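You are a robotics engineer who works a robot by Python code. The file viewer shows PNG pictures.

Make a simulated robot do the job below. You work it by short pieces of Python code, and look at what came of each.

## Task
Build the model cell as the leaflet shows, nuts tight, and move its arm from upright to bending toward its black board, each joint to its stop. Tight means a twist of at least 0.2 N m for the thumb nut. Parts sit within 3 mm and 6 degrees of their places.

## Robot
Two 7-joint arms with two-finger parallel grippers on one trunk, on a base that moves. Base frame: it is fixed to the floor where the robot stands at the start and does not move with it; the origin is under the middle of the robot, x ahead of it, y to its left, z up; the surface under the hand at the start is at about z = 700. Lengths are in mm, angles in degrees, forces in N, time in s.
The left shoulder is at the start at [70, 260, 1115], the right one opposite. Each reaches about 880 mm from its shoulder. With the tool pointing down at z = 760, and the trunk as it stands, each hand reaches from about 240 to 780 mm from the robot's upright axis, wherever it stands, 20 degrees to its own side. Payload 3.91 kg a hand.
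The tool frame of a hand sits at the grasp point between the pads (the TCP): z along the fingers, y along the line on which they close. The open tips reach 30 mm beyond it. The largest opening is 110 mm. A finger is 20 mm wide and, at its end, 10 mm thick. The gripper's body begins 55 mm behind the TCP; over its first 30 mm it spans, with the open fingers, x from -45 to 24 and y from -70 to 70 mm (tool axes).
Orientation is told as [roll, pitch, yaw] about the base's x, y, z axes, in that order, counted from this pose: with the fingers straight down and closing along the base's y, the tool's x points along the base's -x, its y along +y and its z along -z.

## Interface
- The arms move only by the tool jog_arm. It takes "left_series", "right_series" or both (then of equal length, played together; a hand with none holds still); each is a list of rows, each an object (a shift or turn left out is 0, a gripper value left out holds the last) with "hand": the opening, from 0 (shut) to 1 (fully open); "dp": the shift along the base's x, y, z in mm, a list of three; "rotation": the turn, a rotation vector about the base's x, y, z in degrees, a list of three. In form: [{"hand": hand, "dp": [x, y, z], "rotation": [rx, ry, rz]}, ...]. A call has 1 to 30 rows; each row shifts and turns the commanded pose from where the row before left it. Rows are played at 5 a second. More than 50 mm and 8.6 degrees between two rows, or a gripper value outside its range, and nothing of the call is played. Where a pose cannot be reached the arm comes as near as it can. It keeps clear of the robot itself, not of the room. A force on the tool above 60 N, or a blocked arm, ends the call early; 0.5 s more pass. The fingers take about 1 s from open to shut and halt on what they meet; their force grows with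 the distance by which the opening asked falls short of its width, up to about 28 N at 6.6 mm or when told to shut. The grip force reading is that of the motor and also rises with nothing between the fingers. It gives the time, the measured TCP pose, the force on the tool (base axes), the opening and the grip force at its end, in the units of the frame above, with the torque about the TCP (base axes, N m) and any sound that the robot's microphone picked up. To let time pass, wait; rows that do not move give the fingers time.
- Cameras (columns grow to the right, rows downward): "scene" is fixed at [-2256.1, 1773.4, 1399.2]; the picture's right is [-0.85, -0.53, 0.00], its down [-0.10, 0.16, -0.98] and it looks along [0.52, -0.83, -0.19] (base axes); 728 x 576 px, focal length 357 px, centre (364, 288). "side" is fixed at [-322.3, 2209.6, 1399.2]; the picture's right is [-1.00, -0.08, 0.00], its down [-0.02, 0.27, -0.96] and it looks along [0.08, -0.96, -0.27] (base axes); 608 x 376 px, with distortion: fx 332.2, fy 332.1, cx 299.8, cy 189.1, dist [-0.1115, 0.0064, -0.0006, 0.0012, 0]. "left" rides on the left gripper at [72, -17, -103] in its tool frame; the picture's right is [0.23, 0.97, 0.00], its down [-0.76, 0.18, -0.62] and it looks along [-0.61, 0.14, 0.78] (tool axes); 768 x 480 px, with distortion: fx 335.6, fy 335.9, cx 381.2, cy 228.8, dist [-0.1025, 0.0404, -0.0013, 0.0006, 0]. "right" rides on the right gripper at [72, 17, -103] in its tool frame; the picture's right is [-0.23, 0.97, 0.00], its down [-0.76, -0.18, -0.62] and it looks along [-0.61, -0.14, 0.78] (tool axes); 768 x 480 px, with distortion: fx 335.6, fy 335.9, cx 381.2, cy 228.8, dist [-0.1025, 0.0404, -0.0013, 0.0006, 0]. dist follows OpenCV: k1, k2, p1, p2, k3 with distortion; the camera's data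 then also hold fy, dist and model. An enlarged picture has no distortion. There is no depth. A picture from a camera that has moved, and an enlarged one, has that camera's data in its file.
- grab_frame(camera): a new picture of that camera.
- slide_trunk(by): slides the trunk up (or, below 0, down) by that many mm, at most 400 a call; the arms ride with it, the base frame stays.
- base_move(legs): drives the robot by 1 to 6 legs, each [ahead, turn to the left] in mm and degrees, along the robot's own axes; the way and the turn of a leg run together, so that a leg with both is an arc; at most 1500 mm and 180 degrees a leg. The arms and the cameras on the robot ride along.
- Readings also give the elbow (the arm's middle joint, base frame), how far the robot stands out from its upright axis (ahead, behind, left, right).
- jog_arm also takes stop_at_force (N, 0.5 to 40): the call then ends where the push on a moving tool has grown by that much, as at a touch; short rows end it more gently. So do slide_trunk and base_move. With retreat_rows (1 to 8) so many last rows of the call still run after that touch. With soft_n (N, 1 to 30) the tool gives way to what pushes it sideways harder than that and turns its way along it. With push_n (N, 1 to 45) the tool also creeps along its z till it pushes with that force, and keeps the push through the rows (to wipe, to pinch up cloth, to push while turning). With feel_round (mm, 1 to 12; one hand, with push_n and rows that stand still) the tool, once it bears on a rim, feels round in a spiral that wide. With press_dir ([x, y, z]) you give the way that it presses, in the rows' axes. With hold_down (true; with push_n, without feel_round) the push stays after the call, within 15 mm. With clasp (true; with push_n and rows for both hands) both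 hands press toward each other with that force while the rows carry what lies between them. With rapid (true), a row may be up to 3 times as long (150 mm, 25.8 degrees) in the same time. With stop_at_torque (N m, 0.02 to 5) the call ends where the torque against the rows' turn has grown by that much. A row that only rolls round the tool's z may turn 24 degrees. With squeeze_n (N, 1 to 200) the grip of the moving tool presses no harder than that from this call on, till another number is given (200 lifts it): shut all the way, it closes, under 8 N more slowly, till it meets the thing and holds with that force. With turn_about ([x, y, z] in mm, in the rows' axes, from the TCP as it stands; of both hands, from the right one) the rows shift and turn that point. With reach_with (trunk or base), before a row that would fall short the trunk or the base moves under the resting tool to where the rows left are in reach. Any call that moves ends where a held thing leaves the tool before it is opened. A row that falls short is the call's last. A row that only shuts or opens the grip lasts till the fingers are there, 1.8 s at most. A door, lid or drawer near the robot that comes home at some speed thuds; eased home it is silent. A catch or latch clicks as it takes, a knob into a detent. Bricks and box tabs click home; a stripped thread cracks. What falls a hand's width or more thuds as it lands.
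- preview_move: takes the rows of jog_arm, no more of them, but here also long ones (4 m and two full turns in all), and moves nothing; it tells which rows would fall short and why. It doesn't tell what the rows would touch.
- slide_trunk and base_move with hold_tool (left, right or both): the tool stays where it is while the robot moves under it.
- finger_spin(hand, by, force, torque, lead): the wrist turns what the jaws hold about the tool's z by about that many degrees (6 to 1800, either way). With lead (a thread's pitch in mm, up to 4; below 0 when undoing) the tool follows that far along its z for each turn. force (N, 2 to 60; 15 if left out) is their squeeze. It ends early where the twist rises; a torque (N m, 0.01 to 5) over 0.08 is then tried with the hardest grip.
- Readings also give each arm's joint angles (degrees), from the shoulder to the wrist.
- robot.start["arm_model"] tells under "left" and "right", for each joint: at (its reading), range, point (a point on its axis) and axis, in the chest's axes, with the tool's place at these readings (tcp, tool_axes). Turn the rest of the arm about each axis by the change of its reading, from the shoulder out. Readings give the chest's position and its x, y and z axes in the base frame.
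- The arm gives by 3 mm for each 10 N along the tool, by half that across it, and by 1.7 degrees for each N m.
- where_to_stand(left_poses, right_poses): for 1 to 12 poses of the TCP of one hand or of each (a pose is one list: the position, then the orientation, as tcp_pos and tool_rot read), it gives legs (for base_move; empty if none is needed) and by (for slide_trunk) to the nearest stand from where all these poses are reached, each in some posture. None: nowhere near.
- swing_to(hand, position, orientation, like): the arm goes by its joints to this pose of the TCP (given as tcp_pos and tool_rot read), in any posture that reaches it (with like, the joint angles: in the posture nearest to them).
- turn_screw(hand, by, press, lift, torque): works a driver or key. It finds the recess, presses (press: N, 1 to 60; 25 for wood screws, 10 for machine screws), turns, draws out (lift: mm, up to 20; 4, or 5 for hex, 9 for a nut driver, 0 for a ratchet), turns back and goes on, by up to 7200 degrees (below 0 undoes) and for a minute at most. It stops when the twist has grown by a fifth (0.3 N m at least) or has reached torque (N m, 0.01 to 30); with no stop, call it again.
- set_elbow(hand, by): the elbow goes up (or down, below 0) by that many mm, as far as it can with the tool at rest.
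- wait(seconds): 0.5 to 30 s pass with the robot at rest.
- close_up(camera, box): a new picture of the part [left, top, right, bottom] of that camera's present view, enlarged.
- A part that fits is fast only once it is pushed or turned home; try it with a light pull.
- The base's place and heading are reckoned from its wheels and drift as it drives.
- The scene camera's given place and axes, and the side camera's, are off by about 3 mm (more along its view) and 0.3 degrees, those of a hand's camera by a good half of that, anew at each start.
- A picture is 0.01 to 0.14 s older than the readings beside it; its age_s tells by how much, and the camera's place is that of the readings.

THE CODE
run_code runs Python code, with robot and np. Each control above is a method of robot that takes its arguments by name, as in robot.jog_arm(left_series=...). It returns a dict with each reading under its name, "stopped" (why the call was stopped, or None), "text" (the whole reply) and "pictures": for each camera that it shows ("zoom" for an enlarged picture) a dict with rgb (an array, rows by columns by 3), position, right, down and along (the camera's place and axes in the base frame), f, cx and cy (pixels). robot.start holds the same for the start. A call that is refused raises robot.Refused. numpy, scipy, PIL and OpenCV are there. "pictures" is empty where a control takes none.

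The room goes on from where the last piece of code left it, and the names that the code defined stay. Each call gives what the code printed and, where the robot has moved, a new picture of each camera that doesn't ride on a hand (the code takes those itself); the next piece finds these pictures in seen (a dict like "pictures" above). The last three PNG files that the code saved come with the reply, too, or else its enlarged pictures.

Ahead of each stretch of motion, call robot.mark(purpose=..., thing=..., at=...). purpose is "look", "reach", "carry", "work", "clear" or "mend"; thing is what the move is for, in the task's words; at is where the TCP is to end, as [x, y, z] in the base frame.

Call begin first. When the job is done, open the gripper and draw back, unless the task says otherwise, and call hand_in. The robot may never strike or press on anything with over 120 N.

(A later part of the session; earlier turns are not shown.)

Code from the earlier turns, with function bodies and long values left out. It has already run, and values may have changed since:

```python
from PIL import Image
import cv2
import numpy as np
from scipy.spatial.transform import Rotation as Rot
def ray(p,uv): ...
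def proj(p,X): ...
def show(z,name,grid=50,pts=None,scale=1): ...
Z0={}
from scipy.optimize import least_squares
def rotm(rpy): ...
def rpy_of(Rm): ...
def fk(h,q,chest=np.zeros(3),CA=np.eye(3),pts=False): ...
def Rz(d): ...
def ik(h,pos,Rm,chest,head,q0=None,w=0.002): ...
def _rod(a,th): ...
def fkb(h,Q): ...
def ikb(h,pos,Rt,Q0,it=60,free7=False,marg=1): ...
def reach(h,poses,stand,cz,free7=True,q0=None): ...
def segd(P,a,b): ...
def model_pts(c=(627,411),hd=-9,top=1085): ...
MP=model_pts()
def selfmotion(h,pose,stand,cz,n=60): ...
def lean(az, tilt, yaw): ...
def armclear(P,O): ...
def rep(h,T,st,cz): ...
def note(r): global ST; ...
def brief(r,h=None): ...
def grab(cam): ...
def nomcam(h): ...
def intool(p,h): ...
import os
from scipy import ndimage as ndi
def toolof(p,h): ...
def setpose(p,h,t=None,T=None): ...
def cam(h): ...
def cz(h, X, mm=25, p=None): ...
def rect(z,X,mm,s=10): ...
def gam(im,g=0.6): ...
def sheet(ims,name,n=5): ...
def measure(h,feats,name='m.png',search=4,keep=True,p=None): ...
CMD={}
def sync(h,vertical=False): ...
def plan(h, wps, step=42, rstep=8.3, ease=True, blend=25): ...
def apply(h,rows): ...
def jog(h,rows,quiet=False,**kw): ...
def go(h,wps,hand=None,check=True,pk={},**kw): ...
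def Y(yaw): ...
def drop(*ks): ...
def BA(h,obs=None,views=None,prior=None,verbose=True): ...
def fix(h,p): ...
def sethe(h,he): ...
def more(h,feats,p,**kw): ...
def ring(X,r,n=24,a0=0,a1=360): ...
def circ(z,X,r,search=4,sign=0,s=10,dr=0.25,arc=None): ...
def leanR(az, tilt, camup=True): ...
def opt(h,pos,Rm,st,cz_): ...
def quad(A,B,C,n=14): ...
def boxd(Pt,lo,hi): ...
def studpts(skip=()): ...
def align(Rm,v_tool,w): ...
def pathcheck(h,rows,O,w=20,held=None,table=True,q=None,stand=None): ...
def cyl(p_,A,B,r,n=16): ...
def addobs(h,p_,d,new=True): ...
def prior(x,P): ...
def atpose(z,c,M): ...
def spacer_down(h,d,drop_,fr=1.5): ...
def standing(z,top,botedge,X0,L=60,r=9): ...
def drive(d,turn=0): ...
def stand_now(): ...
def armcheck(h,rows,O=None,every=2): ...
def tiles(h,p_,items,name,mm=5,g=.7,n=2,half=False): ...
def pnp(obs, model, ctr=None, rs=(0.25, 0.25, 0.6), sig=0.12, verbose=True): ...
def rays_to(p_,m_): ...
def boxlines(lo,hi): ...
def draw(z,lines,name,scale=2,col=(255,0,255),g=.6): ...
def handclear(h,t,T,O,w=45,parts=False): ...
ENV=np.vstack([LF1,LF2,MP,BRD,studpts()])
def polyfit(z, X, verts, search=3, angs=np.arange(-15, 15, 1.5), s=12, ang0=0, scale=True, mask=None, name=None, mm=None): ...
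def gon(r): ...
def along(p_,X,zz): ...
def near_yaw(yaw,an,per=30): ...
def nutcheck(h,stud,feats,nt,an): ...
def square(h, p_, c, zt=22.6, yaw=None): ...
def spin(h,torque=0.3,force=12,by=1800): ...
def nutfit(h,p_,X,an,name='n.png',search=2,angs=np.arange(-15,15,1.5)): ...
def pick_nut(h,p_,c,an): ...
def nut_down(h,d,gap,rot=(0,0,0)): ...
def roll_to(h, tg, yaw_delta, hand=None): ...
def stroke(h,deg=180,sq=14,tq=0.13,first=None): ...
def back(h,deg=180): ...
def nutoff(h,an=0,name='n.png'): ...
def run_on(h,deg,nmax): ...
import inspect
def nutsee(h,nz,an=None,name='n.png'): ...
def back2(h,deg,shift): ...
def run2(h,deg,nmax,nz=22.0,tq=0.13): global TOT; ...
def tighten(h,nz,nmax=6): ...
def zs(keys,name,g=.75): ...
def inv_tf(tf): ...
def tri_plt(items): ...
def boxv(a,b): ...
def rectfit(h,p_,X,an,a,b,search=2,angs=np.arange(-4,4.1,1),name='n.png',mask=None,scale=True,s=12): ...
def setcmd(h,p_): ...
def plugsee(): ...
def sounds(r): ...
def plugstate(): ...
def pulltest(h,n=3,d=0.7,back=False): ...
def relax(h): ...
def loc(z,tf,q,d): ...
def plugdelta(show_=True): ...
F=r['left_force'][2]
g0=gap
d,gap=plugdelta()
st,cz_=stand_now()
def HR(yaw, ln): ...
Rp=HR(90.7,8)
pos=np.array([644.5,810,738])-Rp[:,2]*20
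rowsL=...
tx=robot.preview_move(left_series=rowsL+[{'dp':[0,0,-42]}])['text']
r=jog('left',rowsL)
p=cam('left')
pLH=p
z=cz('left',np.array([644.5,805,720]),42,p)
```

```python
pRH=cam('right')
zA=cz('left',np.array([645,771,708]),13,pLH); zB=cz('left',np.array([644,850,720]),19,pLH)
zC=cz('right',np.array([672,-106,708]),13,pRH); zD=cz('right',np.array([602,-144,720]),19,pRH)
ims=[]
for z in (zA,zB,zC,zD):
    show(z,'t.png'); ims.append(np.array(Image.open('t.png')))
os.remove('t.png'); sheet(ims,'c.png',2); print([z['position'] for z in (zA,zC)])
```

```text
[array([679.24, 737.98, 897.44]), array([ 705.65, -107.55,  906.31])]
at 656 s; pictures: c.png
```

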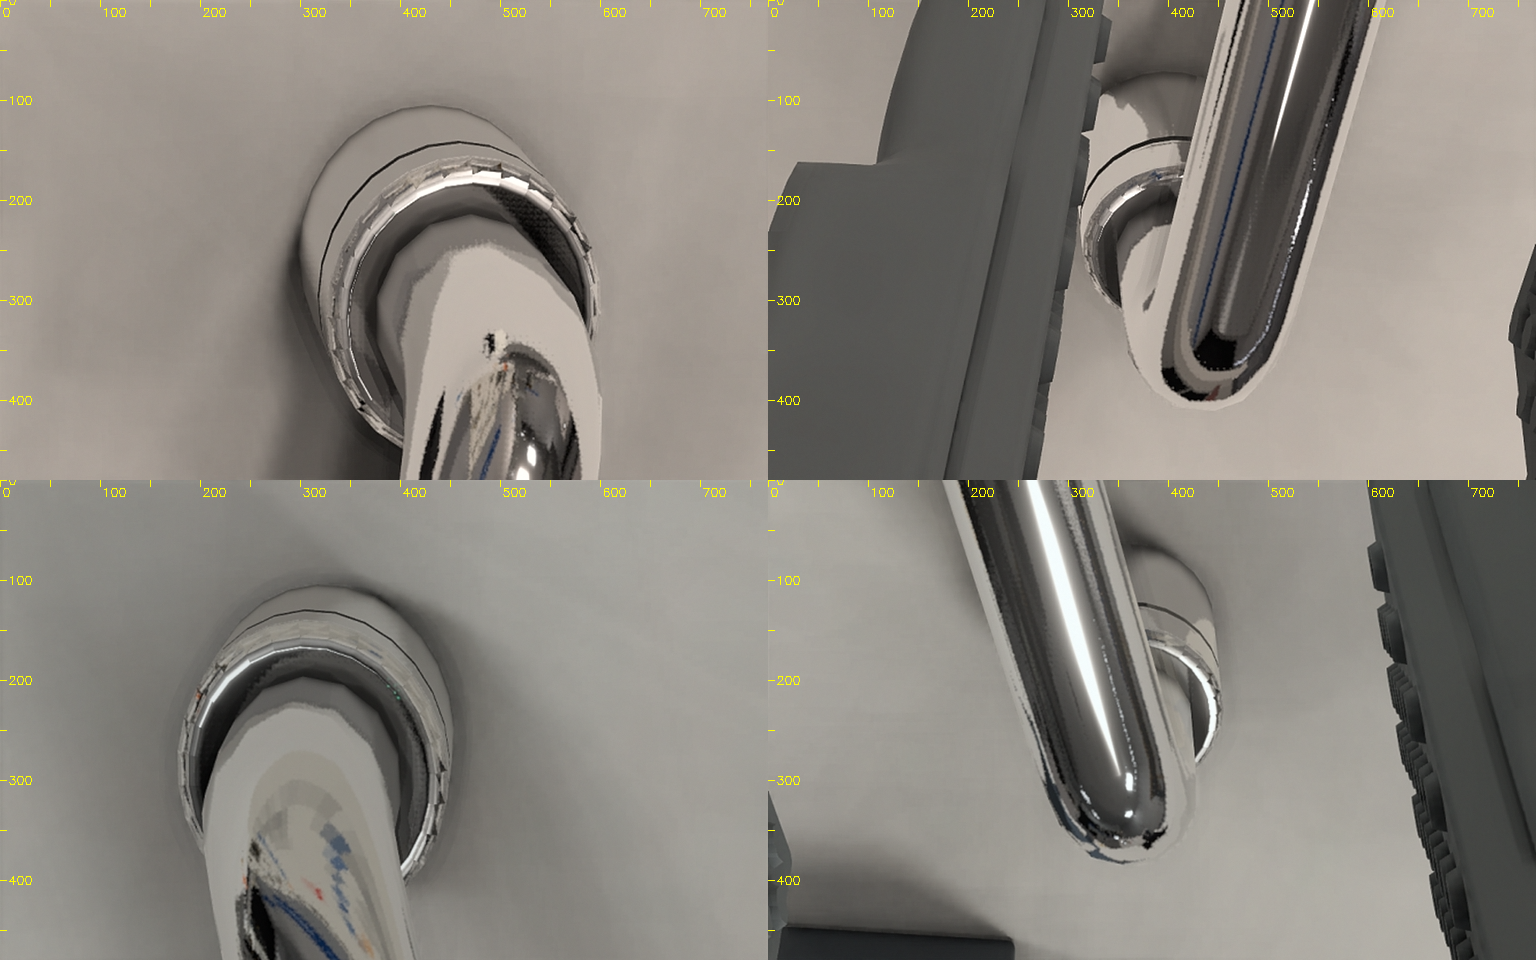

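```python
def hres(obs,c,hdg,Rf,hg,hf,rb,hb,Rm=None,L=80):
    # obs: (z, kind, end, pts); handle frame: origin between the feet on their soles, x along the bar
    Rm=Rz(hdg) if Rm is None else Rm; out=[]
    for z,kind,end,pts in obs:
        for q in pts:
            o,d=ray(z,q); o=Rm.T@(o-c); d=Rm.T@d
            if kind=='bar':
                n=np.cross(d,[1,0,0]); n/=np.linalg.norm(n); out.append(abs((o-[0,0,hb])@n)-rb)
            else:
                hh,rr={'sole':(0,Rf),'groove':(hg,Rf),'tube':(hf,rb)}[kind]; X=o+d*(hh-o[2])/d[2]; out.append(np.hypot(X[0]-end*L/2,X[1])-rr)
    return np.array(out)
obsL=[(zA,'sole',-1,[(303,230),(322,172),(360,130),(400,110),(432,105),(470,112),(505,130)]),
(zA,'groove',-1,[(319,290),(325,245),(345,205),(385,165),(425,147),(460,142),(495,147),(525,162)]),
(zA,'tube',-1,[(378,300),(388,265),(410,238),(440,220),(472,214),(505,220),(530,235)]),
(zB,'sole',1,[(333,97),(360,80),(392,72),(425,75)]),(zB,'groove',1,[(335,172),(360,152),(390,141),(420,138)]),
(zB,'bar',0,[(452,0),(430,110),(411,220),(612,10),(575,130),(545,240)]),
(Z0['Lh_c'],'bar',0,[(410,193),(393,265),(475,193),(455,267)])]
obsR=[(zC,'sole',-1,[(255,125),(285,110),(320,105),(360,112),(400,135),(430,170),(450,225)]),
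(zC,'groove',-1,[(230,160),(265,137),(305,130),(345,136),(385,158),(420,200),(440,250)]),
(zC,'tube',-1,[(260,208),(303,196),(345,207),(380,240),(398,285)]),
(zD,'sole',1,[(400,72),(425,92),(440,125)]),(zD,'groove',1,[(372,123),(400,128),(425,145),(442,170)]),
(zD,'bar',0,[(178,5),(222,150),(337,5),(368,125)])]
def f(x):
    return np.r_[hres(obsL,np.array([x[0],x[1],x[11]]),x[2],*x[6:11]),hres(obsR,np.array([x[3],x[4],x[12]]),x[5],*x[6:11]),(x[11:13]-698.6)*.3]
s=least_squares(f,[644,810,90,637,-125,208.5,8,9,14,5,38,698.6,698.6],loss='soft_l1',f_scale=.2); xH=s.x; print(xH); print(f(xH).round(1))
HP=xH[6:11]
```

```text
[ 640.63  812.11   89.71  634.59 -122.02  210.49    8.89   12.41   17.55    5.85   39.2   699.72  698.5 ]
[-0.1 -0.  -0.1 -0.  -0.  -0.   0.1  0.1  0.2  0.2  0.1 -0.  -0.   0.  -0.  -0.   0.1 -0.  -0.1 -0.1  0.   0.2  0.1  0.   0.  -0.1 -0.1 -0.1 -0.1
  0.   0.4  0.1 -0.5 -0.1 -0.3 -0.2 -0.3 -0.4  0.   0.2  0.  -0.  -0.1 -0.1  0.   0.1  0.1  0.   0.1  0.  -0.  -0.  -0.1 -0.1  0.1 -0.  -0.  -0.
  0.1 -0.  -0.  -0.2 -0.1  0.2  0.1 -0.  -0.1  0.2  0.2  0.   0.3 -0. ]
at 656 s; pictures: none, as the robot has not moved
```

```python
def hdraw(z,c,Rm,name,scale=1.5,g=.8):
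    Rf,hg,hf,rb,hb=HP; a_=np.linspace(0,2*np.pi,20,endpoint=False); P=[]
    for e_ in (-40,40):
        for hh,rr in ((0,Rf),(hg,Rf)): P+=list(np.c_[e_+rr*np.cos(a_),rr*np.sin(a_),np.full(20,hh)])
    o=Rm.T@(np.array(z['position'])-c); v=np.array([0,o[1],o[2]-hb]); v/=np.linalg.norm(v); n=np.cross(v,[1,0,0])
    for x_ in np.linspace(-25,25,8):
        for s_ in (-1,1): P.append(np.array([x_,0,hb])+s_*rb*n)
    zz=dict(z); zz['rgb']=gam(z['rgb'],g); show(zz,name,pts=np.array(P)@Rm.T+c,scale=scale)
cLH=np.array([xH[0],xH[1],xH[11]]); RLH=Rz(xH[2])
Rp=HR(xH[2],8); pos=cLH+[0,0,HP[4]]-Rp[:,2]*15
robot.mark(purpose='reach',thing='left handle',at=[float(v) for v in pos])
setcmd('left',pLH)
r=go('left',[(pos+[0,0,22],Rp),(pos,Rp)],pk={'step':18,'blend':6})
p=cam('left'); t,T=p['tool']; print('bar in tool',T.T@(cLH+[0,0,HP[4]]-t))
z=cz('left',cLH+[0,-15,20],42,p); hdraw(z,cLH,RLH,'c.png'); show(p,'a.png')
```

```text
left pos [640.2, 811.6, 753.4] rot [8.1, -0.4, 89.5] F [0.6, -0.9, 0.0] T [0.0, 0.0, -0.01] w 29.7 g 0.1 q [93.0, 36.7, -137.1, 47.1, -64.0, 33.8, -159.3] elb [446.3, 765.9, 1104.7]
t 657.5 base [10.1, 348.6, -6.5] chest [10.4, 344.8, 1110.9] stopped None
["left joints allow a turn about the tool's z of: [20.0, -350.0]"]
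  off cmd [-2.52 -0.5  -0.37]
bar in tool [-1.4  -3.06 14.77]
at 658 s; pictures: scene, side, c.png, a.png
```

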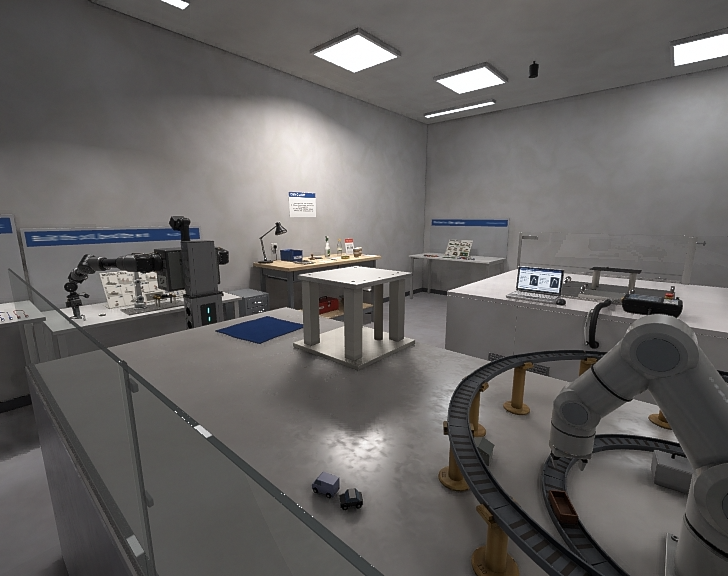

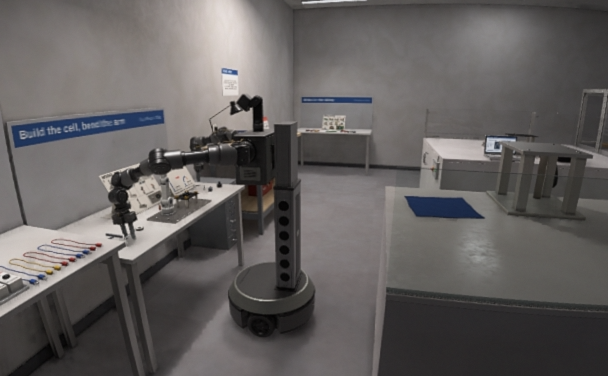

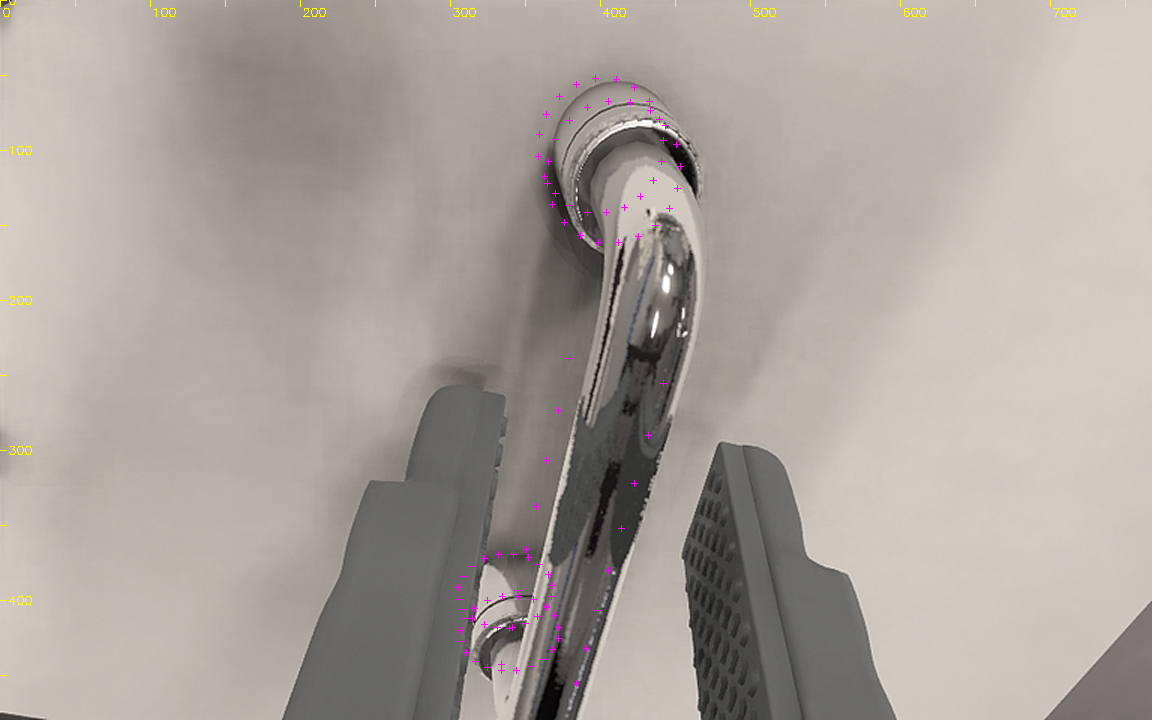

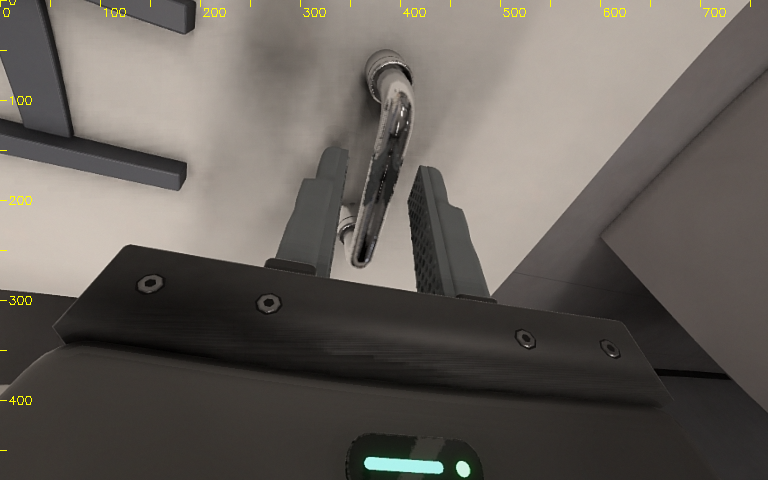

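```python
def hfit(h,p_,c,Rm,free=(1,1,1,0,0,1),name='c.png',rng=(2.5,1.2,.6),verbose=True,w0=None):
    # refines the handle pose (origin c between the soles, axes Rm); free: dx,dy,dz,rx,ry,rz in the handle's axes
    Rf,hg,hf,rb,hb=HP; o=Rm.T@(np.array(p_['position'])-c); ne=-1 if o[0]<0 else 1
    Z={'n':cz(h,c+Rm@[40*ne,0,7],15,p_),'f':cz(h,c+Rm@[-40*ne,0,10],17,p_),'b':cz(h,c+Rm@[0,0,hb],26,p_)}
    G={k:ndi.gaussian_filter(np.asarray(z['rgb']).astype(np.float32).mean(-1),1.0) for k,z in Z.items()}
    t,T=p_['tool']; w=ST[h+'_grip_width']
    def pose(x): return c+Rm@x[:3],Rm@Rot.from_rotvec(np.radians(x[3:])).as_matrix()
    def hidden(X,cc,R_,bar=True):
        oo=np.array(p_['position']); S_=X+(oo-X)*np.linspace(.02,.9,110)[:,None]; Pt=(S_-t)@T
        if ((abs(Pt[:,0])<11.5)&(abs(Pt[:,1])>w/2-1.5)&(abs(Pt[:,1])<w/2+18)&(Pt[:,2]<32.5)).any(): return True
        if bar:
            L_=(S_-cc)@R_; 
            if ((abs(L_[:,0])<42)&(np.hypot(L_[:,1],L_[:,2]-hb)<rb+1.3)).any(): return True
            if ((np.hypot(abs(L_[:,0])-40,L_[:,1])<rb+1)&(L_[:,2]<hb)&(L_[:,2]>hf)).any(): return True
        return False
    x=np.zeros(6); fr=np.array(free,bool)
    for R0 in rng:
        cc,R_=pose(x); o=R_.T@(np.array(p_['position'])-cc); obs=[]
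        def probe(k,X,N,kind):
            s_=np.arange(-R0-.3,R0+.3,.04); Q=proj(Z[k],X+s_[:,None]*N)
            if Q.min()<3 or Q[:,0].max()>764 or Q[:,1].max()>476: return None
            v=ndi.map_coordinates(G[k],[Q[:,1],Q[:,0]],order=1)
            sc=(v[:-14]+v[14:])/2-v[7:-7] if kind=='groove' else abs(v[10:-4]-v[4:-10])
            if kind=='bar': sc=np.minimum(sc,14)*(1+.25*s_[7:-7]/R0)+sc*.02
            i=sc.argmax(); return Q[7+i] if sc[i]>3 else None
        for k,e_ in (('n',ne),('f',-ne)):
            a0=np.arctan2(o[1],o[0]-40*e_)
            for kind,hh in (('sole',0),('groove',hg)):
                pts=[]
                for a_ in a0+np.radians(np.arange(-72,73,9)):
                    n_=np.array([np.cos(a_),np.sin(a_),0]); X=cc+R_@(np.array([40*e_,0,hh])+Rf*n_)
                    if hidden(X,cc,R_): continue
                    q=probe(k,X,R_@n_,kind)
                    if q is not None: pts.append(q)
                obs.append((Z[k],kind,e_,pts))
        v=np.array([0,o[1],o[2]-hb]); v/=np.linalg.norm(v); n=np.cross(v,[1,0,0]); pts=[]
        for x_ in np.linspace(-24,24,13):
            for s_ in (-1,1):
                X=cc+R_@(np.array([x_,0,hb])+s_*rb*n)
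                if hidden(X+R_@(s_*n*.5),cc,R_,False): continue
                q=probe('b',X,R_@(s_*n),'bar')
                if q is not None: pts.append(q)
        obs.append((Z['b'],'bar',0,pts))
        def f(y):
            xx=np.zeros(6); xx[fr]=y; a,b=pose(xx); return np.r_[hres(obs,a,0,*HP,Rm=b),y*.05]
        s=least_squares(f,x[fr],loss='cauchy',f_scale=.2*R0/.6); x[fr]=s.x
    cc,R_=pose(x); res=abs(f(s.x)[:-fr.sum()]); ims=[]
    for k,z in Z.items():
        hdraw(z,cc,R_,'t.png',scale=1); im=np.array(Image.open('t.png'))
        for ob in obs:
            if ob[0] is z:
                for q in ob[3]: cv2.circle(im,(int(round(q[0])),int(round(q[1]))),2,(0,255,0),-1)
        ims.append(im)
    os.remove('t.png'); sheet(ims,name,2)
    if verbose: print('handle step',x,'n',[len(o_[3]) for o_ in obs],'med res %.2f'%np.median(res),'c',cc,'rpy',Rot.from_matrix(R_).as_euler('xyz',degrees=True),'bar in tool',T.T@(cc+R_@[0,0,hb]-t))
    return cc,R_
cL2,RL2=hfit('left',p,cLH+[-1.5,0,0],RLH)
```

```text
handle step [-0.09  0.43  0.82  0.    0.   -0.14] n [17, 17, 4, 4, 26] med res 0.13 c [638.7  812.03 700.53] rpy [ 0.    0.   89.57] bar in tool [-1.31 -1.03 14.23]
at 658 s; pictures: c.png
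```

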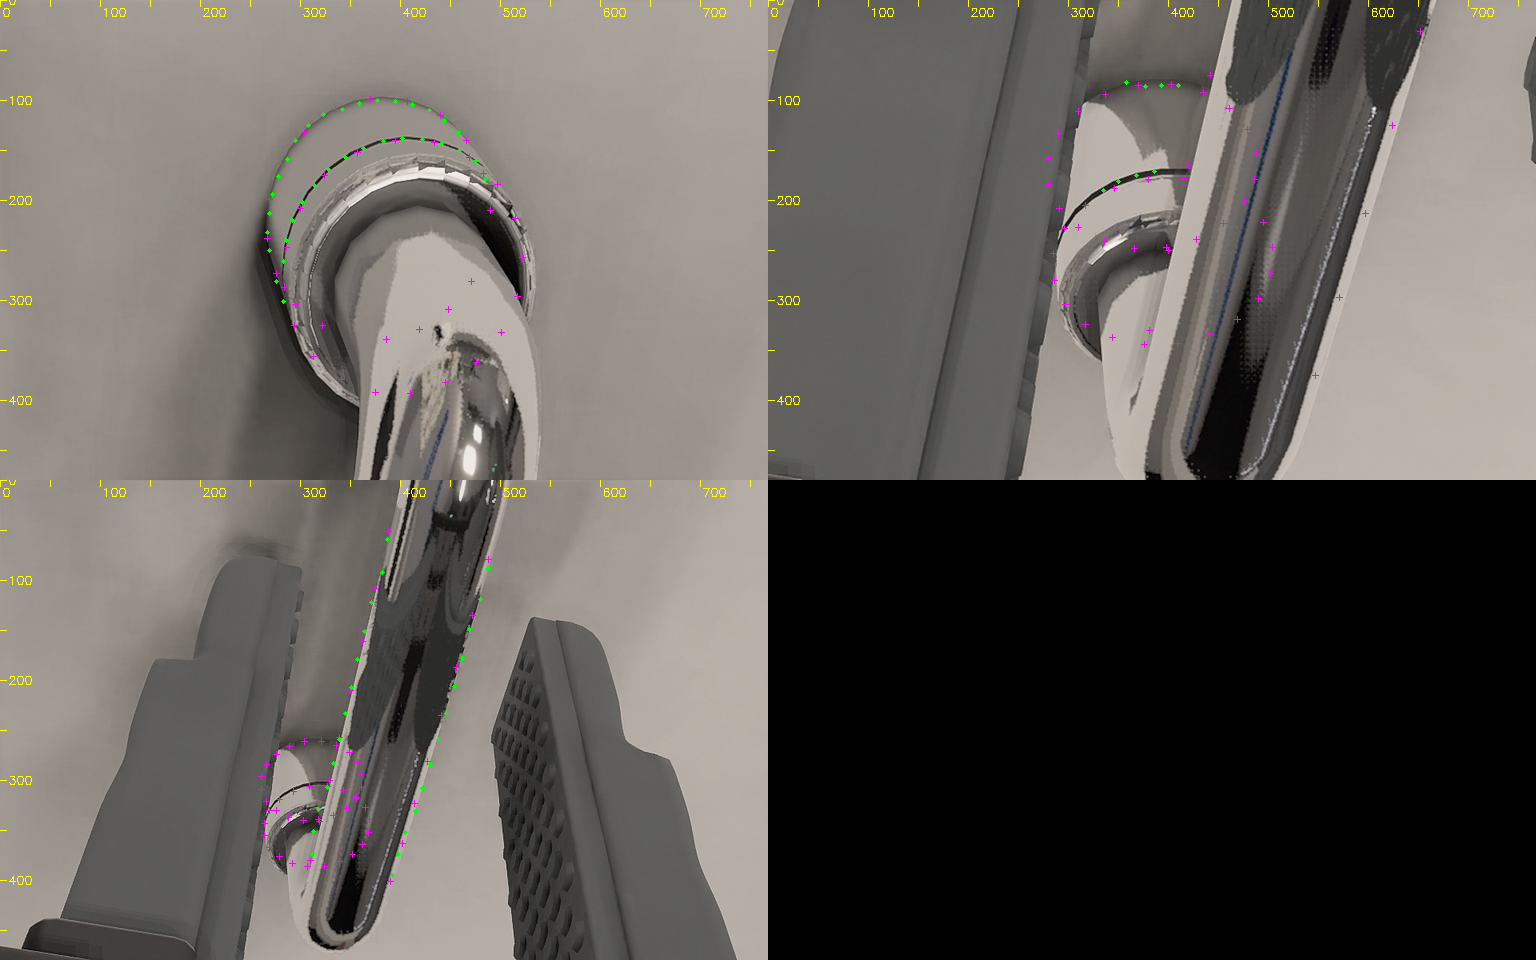

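```python
t,T=p['tool']; d=T@np.array([0,-1.3,0])
jog('left',[{'dp':[float(v) for v in d]}],quiet=True)
r=jog('left',[{'hand':0}],squeeze_n=8,quiet=True)
r=jog('left',[{'hand':0}],squeeze_n=200)
p=cam('left'); t2,T2=p['tool']
c0=t2+T2@(T.T@(cL2-t)+[0,1.3,0])
cL3,RL3=hfit('left',p,c0,T2@T.T@RL2,free=(1,1,1,1,0,1))
HLt=T2.T@(cL3-t2); HLR=T2.T@RL3; print(HLt)
```

```text
left pos [641.0, 812.4, 752.8] rot [8.2, -0.4, 89.7] F [-0.1, 0.3, 0.0] T [0.01, 0.0, 0.04] w 10.9 g 25.4 q [92.6, 36.0, -137.7, 45.7, -63.9, 34.9, -159.6] elb [451.1, 762.2, 1102.1]
t 660.6 base [10.1, 348.6, -6.5] chest [10.2, 344.8, 1110.9] stopped None
["left joints allow a turn about the tool's z of: [20.0, -350.0]"]
  off cmd [-3.    0.3  -0.78]
handle step [-0.12  1.33  0.36  1.65  0.    0.92] n [17, 17, 0, 0, 7] med res 0.09 c [638.91 812.19 700.33] rpy [ 1.7  -0.03 90.46] bar in tool [-1.2   0.51 13.92]
[-0.97 -3.9  52.86]
at 661 s; pictures: scene, side, c.png
```

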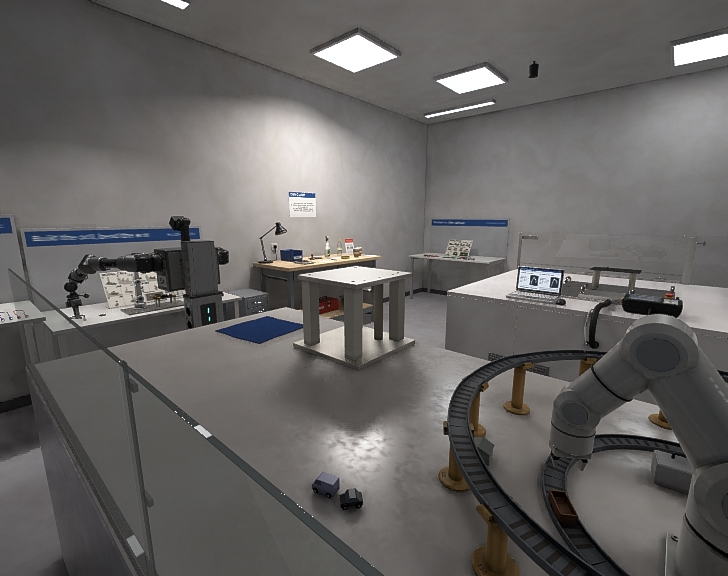

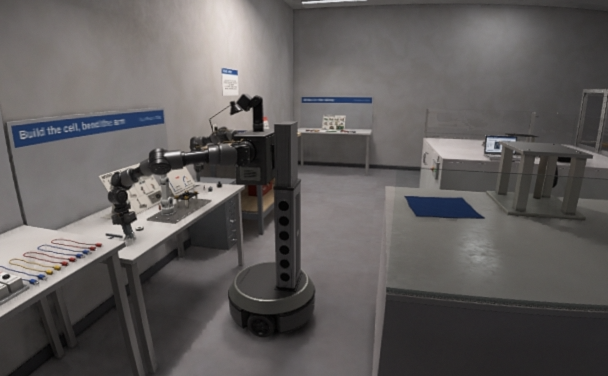

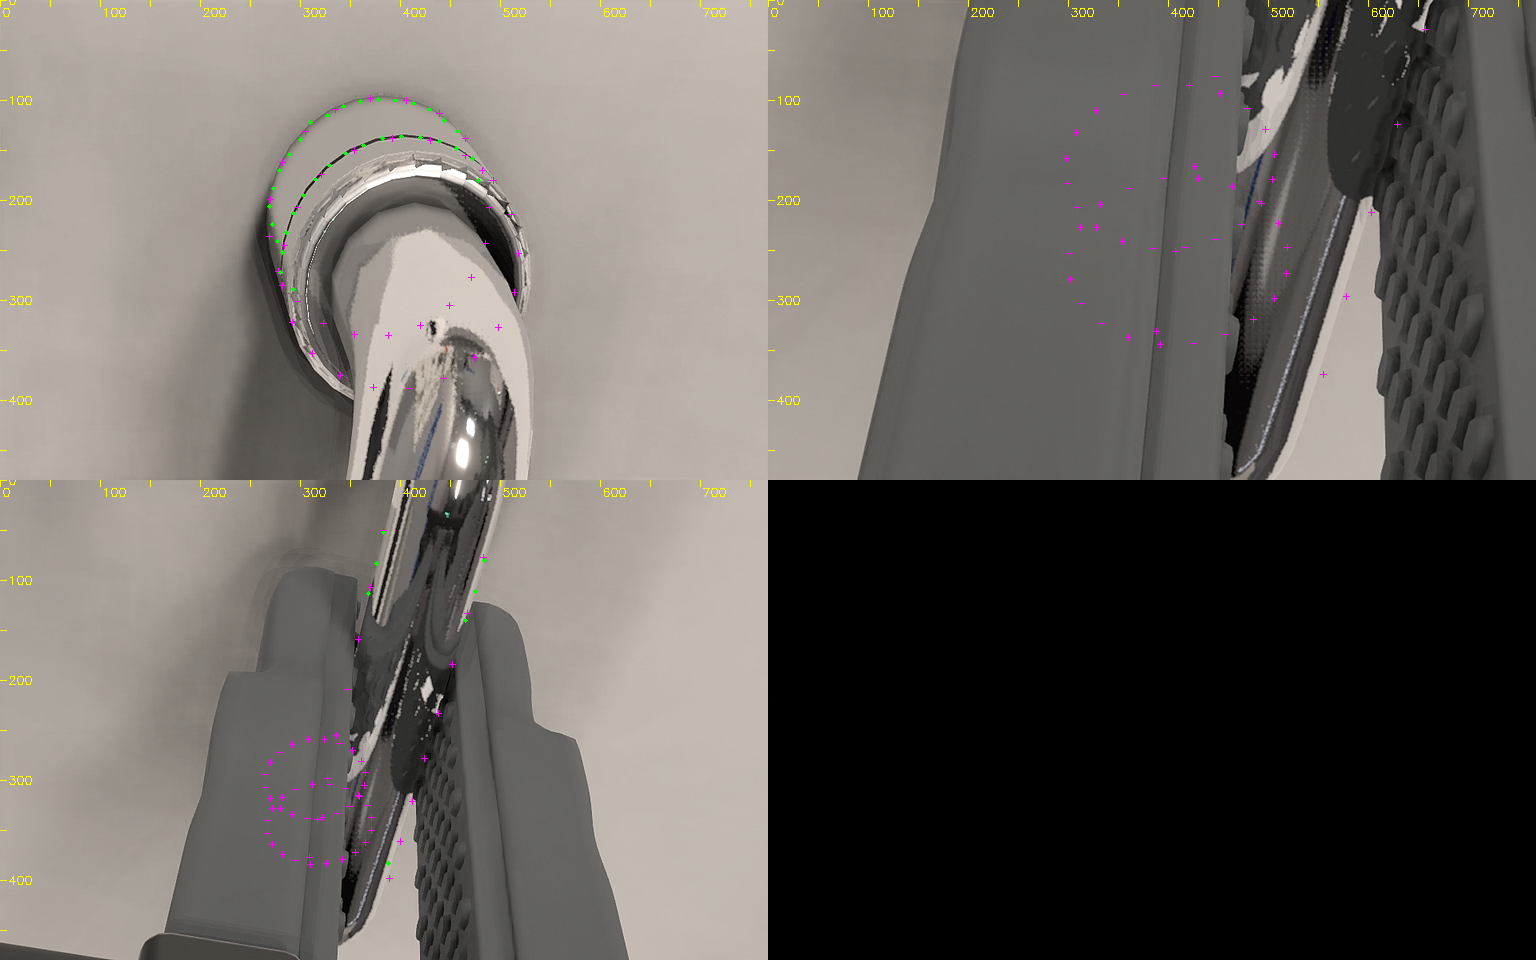

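```python
def bar_aligned(T,R0):
    ex=R0[:,0]-T[:,1]*(T[:,1]@R0[:,0]); ex/=np.linalg.norm(ex); ez=R0[:,2]-ex*(ex@R0[:,2]); ez/=np.linalg.norm(ez); return np.c_[ex,np.cross(ez,ex),ez]
cL3,RL3=hfit('left',p,cL3,bar_aligned(T2,Rz(89.7)),free=(1,1,1,1,0,0))
HLt=T2.T@(cL3-t2); HLR=T2.T@RL3; print(HLt, Rot.from_matrix(RL3).as_euler('xyz',degrees=True))
PEGL=np.array([[651.5,505.5,720],[572,518,720.]]); mid=PEGL.mean(0); hdg=np.degrees(np.arctan2(*(PEGL[1]-PEGL[0])[1::-1]))
def tool_for(c,Rm,Ht,HRm): Tt=Rm@HRm.T; return c-Tt@Ht,Tt
tg,Tg=tool_for(mid+[0,0,12],Rz(hdg),HLt,HLR); print(hdg,tg,rpy_of(Tg))
fix('left',p); t=CMD['left'][0]
rowsL=plan('left',[(t+[0,0,40],None),((625,660,825),HR(135,8)),(tg+[0,25,22],HR(168,8)),(tg,Tg)])
print(len(rowsL)); pathcheck('left',rowsL,ENV,w=12); armcheck('left',rowsL); tx=robot.preview_move(left_series=rowsL)['text']; print(tx[:300])
```

```text
handle step [1.73 0.96 3.47 5.37 0.   0.  ] n [17, 17, 0, 0, 9] med res 0.14 c [637.95 813.93 703.8 ] rpy [ 5.37 -0.   89.73] bar in tool [-2.96 -0.54 10.43]
[-2.72 -2.45 49.58] [ 5.37 -0.   89.73]
171.06438615741826 [614.73 511.25 781.62] [  2.8   -0.35 171.05]
13
clearance along path [280, 269, 250, 232, 216, 201, 182, 152, 123, 94, 68, 38, 21]
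arm clearance ['282..290', '259..278', '222..239', '185..199', '142..153', '94..98', '34..40']
every row is in reach
at 661 s; pictures: scene, side, c.png
```

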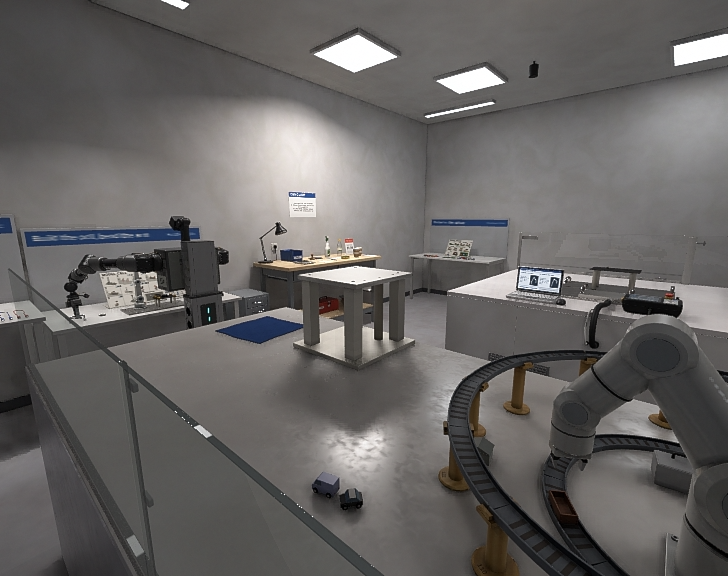

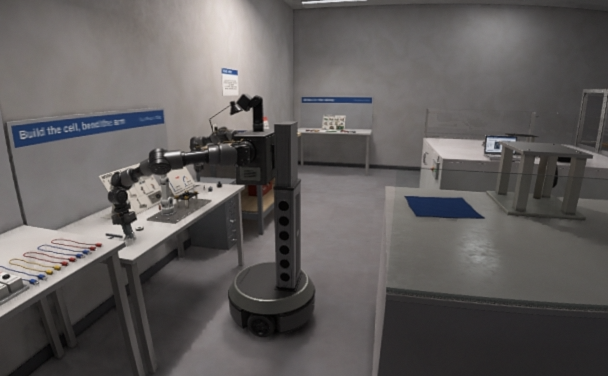

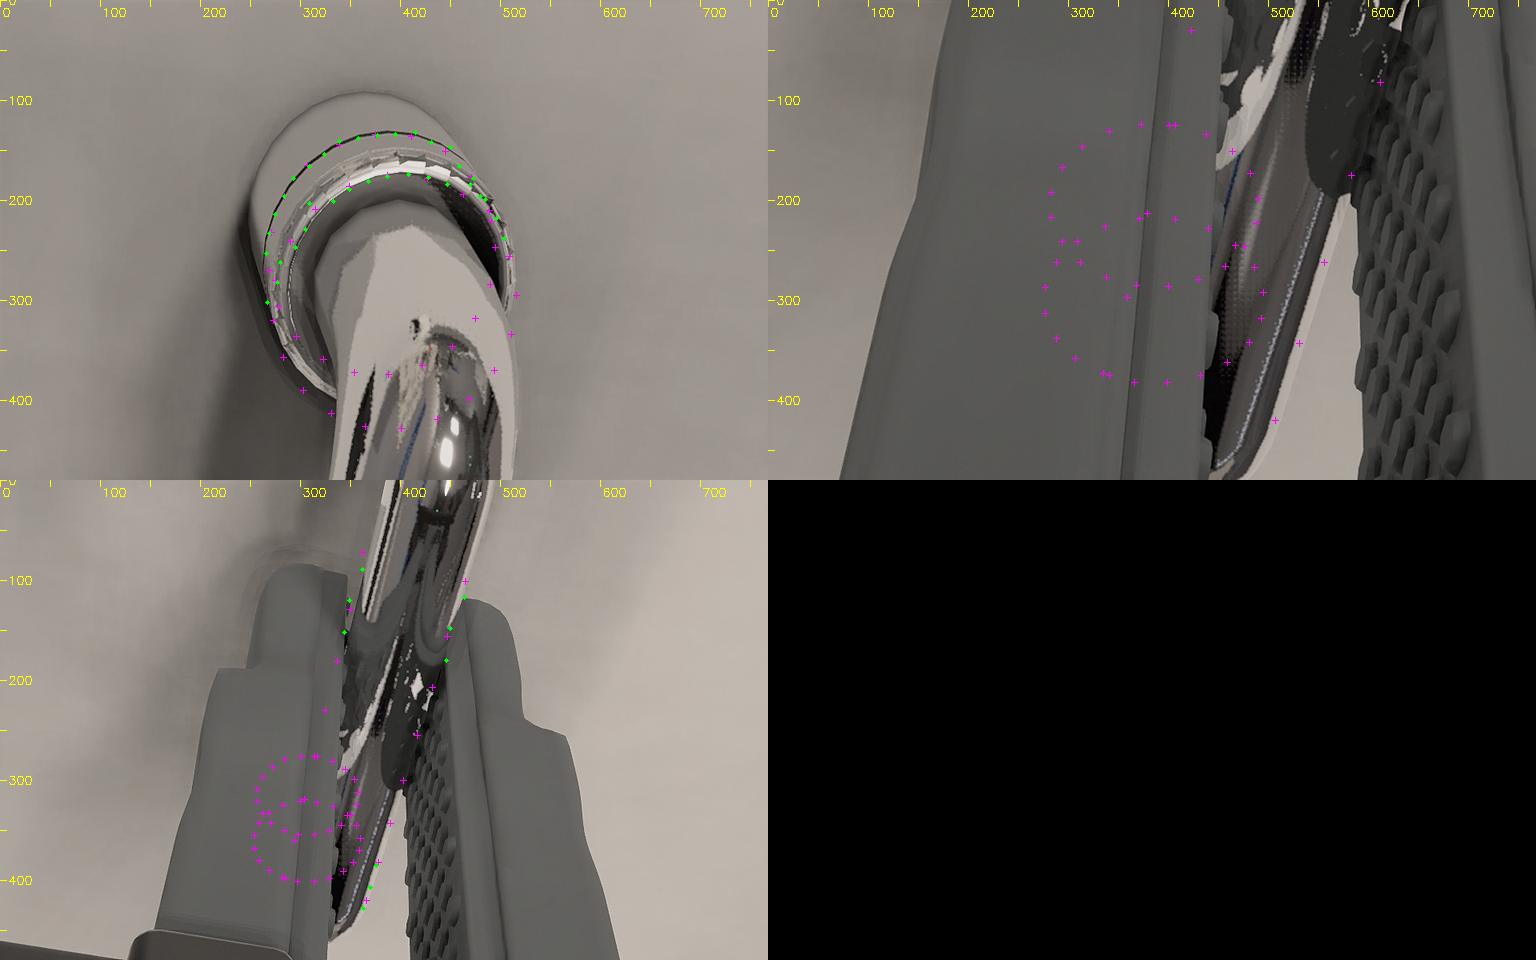

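```python
R0=bar_aligned(T2,Rz(89.7))@Rot.from_euler('x',1.4,degrees=True).as_matrix()
cL3,RL3=hfit('left',p,np.array([639.44,812.19,700.33]),R0,free=(1,1,1,1,0,0),rng=(.6,.45))
HLt=T2.T@(cL3-t2); HLR=T2.T@RL3; print(HLt, Rot.from_matrix(RL3).as_euler('xyz',degrees=True))
tg,Tg=tool_for(mid+[0,0,12],Rz(hdg),HLt,HLR); print(hdg,tg,rpy_of(Tg))
rowsL=plan('left',[(t+[0,0,40],None),((625,660,825),HR(135,8)),(tg+[0,25,22],HR(168,8)),(tg,Tg)])
print(len(rowsL)); pathcheck('left',rowsL,ENV,w=12); armcheck('left',rowsL); tx=robot.preview_move(left_series=rowsL)['text']; print(tx[:300])
```

```text
handle step [-0.08 -0.08  0.38  0.04  0.    0.  ] n [17, 17, 0, 0, 10] med res 0.11 c [639.53 812.11 700.71] rpy [ 1.44 -0.   89.73] bar in tool [-1.13  0.13 13.47]
[-0.89 -4.46 52.4 ] [ 1.44 -0.   89.73]
171.06438615741826 [613.21 513.24 784.55] [-179.69    8.12   80.8 ]
49
clearance along path [280, 272, 260, 247, 229, 213, 198, 181, 158, 138, 120, 105, 93, 84, 80, 86, 98, 116, 137, 148, 150, 153, 137, 98, 61, 27, 11, 16, 26, 39, 50, 58, 68, 69, 67, 64, 62, 60, 58, 57, 56, 55, 54, 54, 51, 46, 38, 31, 27]
arm clearance ['283..290', 'none', 'none', 'none', 'none', 'none', 'none', 'none', 'none', 'none', 'none', 'none', 'none', 'none', 'none', 'none', 'none', 'none', 'none', 'none', 'none', 'none', '92..98', '74..74', '52..52']
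Traceback (most recent call last):
  File "code183", line 7, in <module>
    print(len(rowsL)); pathcheck('left',rowsL,ENV,w=12); armcheck('left',rowsL); tx=robot.preview_move(left_series=rowsL)['text']; print(tx[:300])
                                                                                    ~~~~~~~~~~~~~~~~~~^^^^^^^^^^^^^^^^^^^
Refused: the rows must be a list of 1 to 30 entries
at 661 s; pictures: c.png
```

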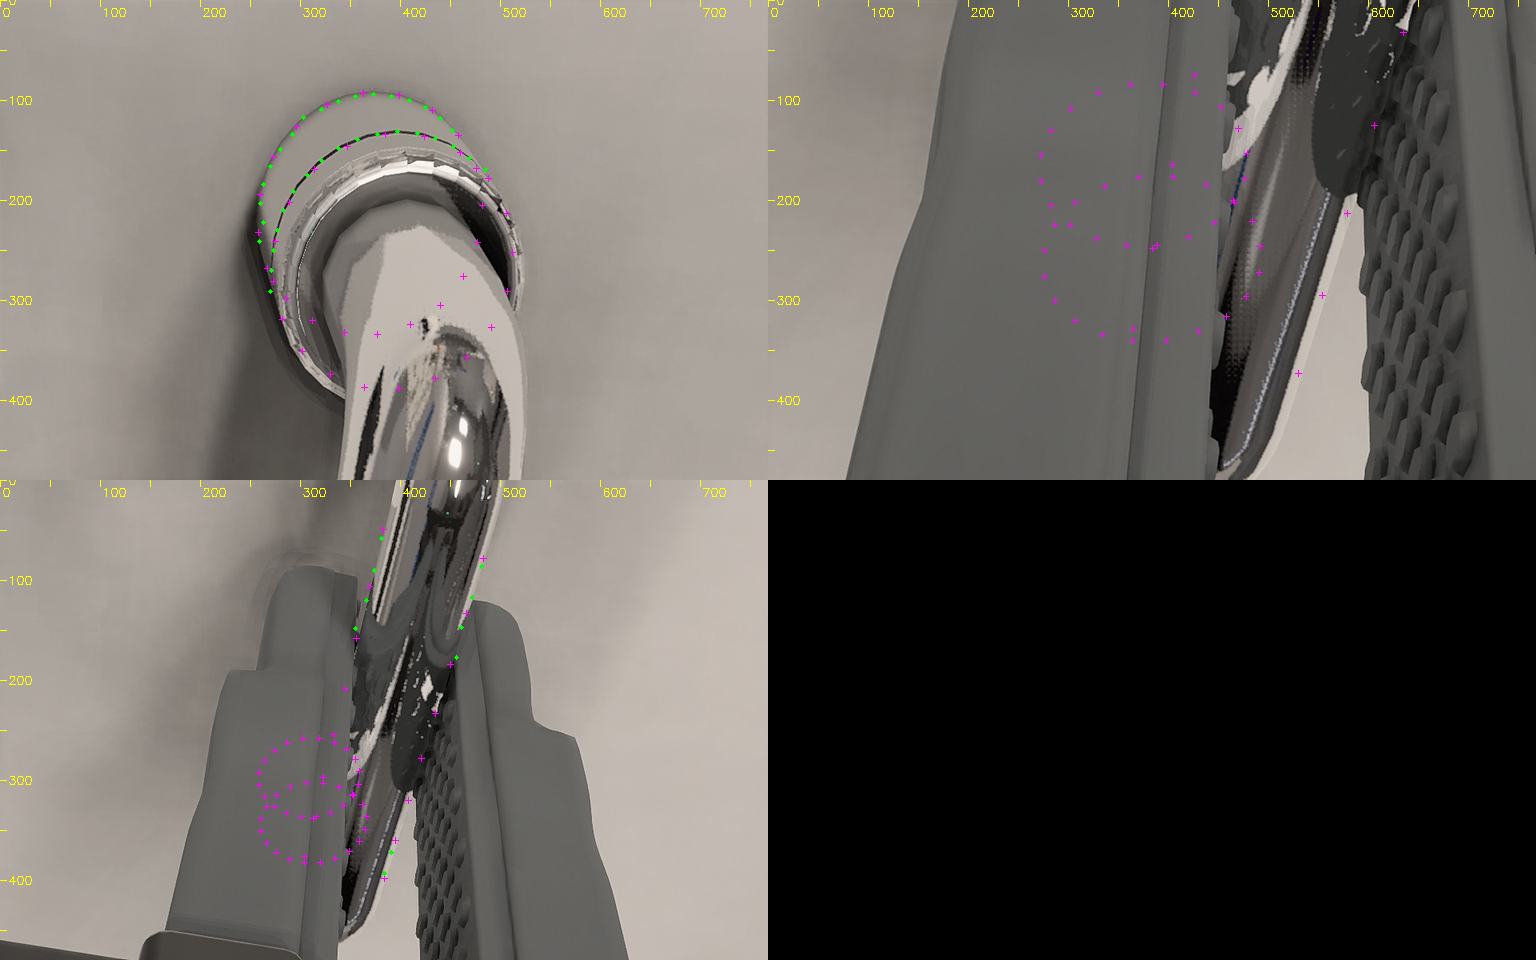

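```python
import types,builtins
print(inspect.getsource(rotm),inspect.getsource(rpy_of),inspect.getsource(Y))
used={}
def names(co):
    s=set(co.co_names)
    for k in co.co_consts:
        if isinstance(k,types.CodeType): s|=names(k)
    return s
for k,v in list(globals().items()):
    if isinstance(v,types.FunctionType) and v.__globals__ is globals():
        for n in names(v.__code__):
            if n in globals() and not callable(globals()[n]) and not isinstance(globals()[n],types.ModuleType): used.setdefault(n,[]).append(k)
for n,v in used.items(): print(n,type(globals()[n]).__name__,v[:8])
```

```text
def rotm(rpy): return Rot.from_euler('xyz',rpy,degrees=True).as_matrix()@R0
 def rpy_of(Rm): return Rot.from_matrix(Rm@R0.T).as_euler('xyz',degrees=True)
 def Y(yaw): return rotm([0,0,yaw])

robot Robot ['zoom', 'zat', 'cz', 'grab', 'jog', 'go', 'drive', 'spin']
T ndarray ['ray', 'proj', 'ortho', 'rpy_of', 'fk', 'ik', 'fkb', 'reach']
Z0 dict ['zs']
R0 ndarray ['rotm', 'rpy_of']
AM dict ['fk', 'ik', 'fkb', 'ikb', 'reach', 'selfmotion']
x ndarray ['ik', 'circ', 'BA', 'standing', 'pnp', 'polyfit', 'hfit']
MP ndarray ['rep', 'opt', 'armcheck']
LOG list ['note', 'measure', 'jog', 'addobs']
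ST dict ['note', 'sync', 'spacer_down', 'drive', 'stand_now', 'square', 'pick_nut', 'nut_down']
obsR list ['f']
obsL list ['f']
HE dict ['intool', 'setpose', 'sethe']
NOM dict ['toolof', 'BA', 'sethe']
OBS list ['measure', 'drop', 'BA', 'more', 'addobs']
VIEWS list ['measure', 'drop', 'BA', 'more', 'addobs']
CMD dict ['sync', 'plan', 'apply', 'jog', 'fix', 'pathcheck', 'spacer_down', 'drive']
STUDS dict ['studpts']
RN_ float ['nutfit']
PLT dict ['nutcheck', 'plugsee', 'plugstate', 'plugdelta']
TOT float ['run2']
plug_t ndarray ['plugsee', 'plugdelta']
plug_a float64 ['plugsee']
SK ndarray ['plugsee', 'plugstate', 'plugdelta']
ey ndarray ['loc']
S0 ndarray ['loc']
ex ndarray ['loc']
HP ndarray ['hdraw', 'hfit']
at 661 s; pictures: none, as the robot has not moved
```

```python
R0=np.diag([-1.,1.,-1.])
print(rpy_of(T2),ST['left_tool_rot'],rpy_of(CMD['left'][1]),rpy_of(CMD['right'][1]),ST['right_tool_rot'])
p=cam('left'); t2,T2=p['tool']
cL3,RL3=hfit('left',p,cL3,RL3,free=(1,1,1,1,0,0),rng=(.5,))
HLt=T2.T@(cL3-t2); HLR=T2.T@RL3; print(HLt)
tg,Tg=tool_for(mid+[0,0,12],Rz(hdg),HLt,HLR); print(hdg,tg,rpy_of(Tg))
fix('left',p); t=CMD['left'][0]
rowsL=plan('left',[(t+[0,0,40],None),((625,660,825),HR(135,8)),(tg+[0,25,22],HR(168,7)),(tg,Tg)])
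print(len(rowsL)); pathcheck('left',rowsL,ENV,w=12); armcheck('left',rowsL); tx=robot.preview_move(left_series=rowsL)['text']; print(tx[:300])
```

```text
[ 8.17 -0.35 89.68] [8.2, -0.4, 89.7] [ 8.    0.   89.71] [   0.    0. -152.] [-0.1, 0.1, -152.0]
handle step [-0.04 -0.01  0.36  0.2   0.    0.  ] n [17, 17, 0, 0, 9] med res 0.12 c [639.56 812.07 701.07] rpy [ 1.64 -0.   89.73] bar in tool [-1.09  0.02 13.09]
[-0.85 -4.44 52.04]
171.06438615741826 [613.14 513.06 784.2 ] [  6.52  -0.35 171.02]
13
clearance along path [280, 269, 250, 232, 217, 201, 182, 153, 123, 95, 68, 41, 27]
arm clearance ['282..290', '259..278', '222..239', '185..199', '141..154', '93..97', '51..52']
every row is in reach
at 661 s; pictures: scene, side, c.png
```

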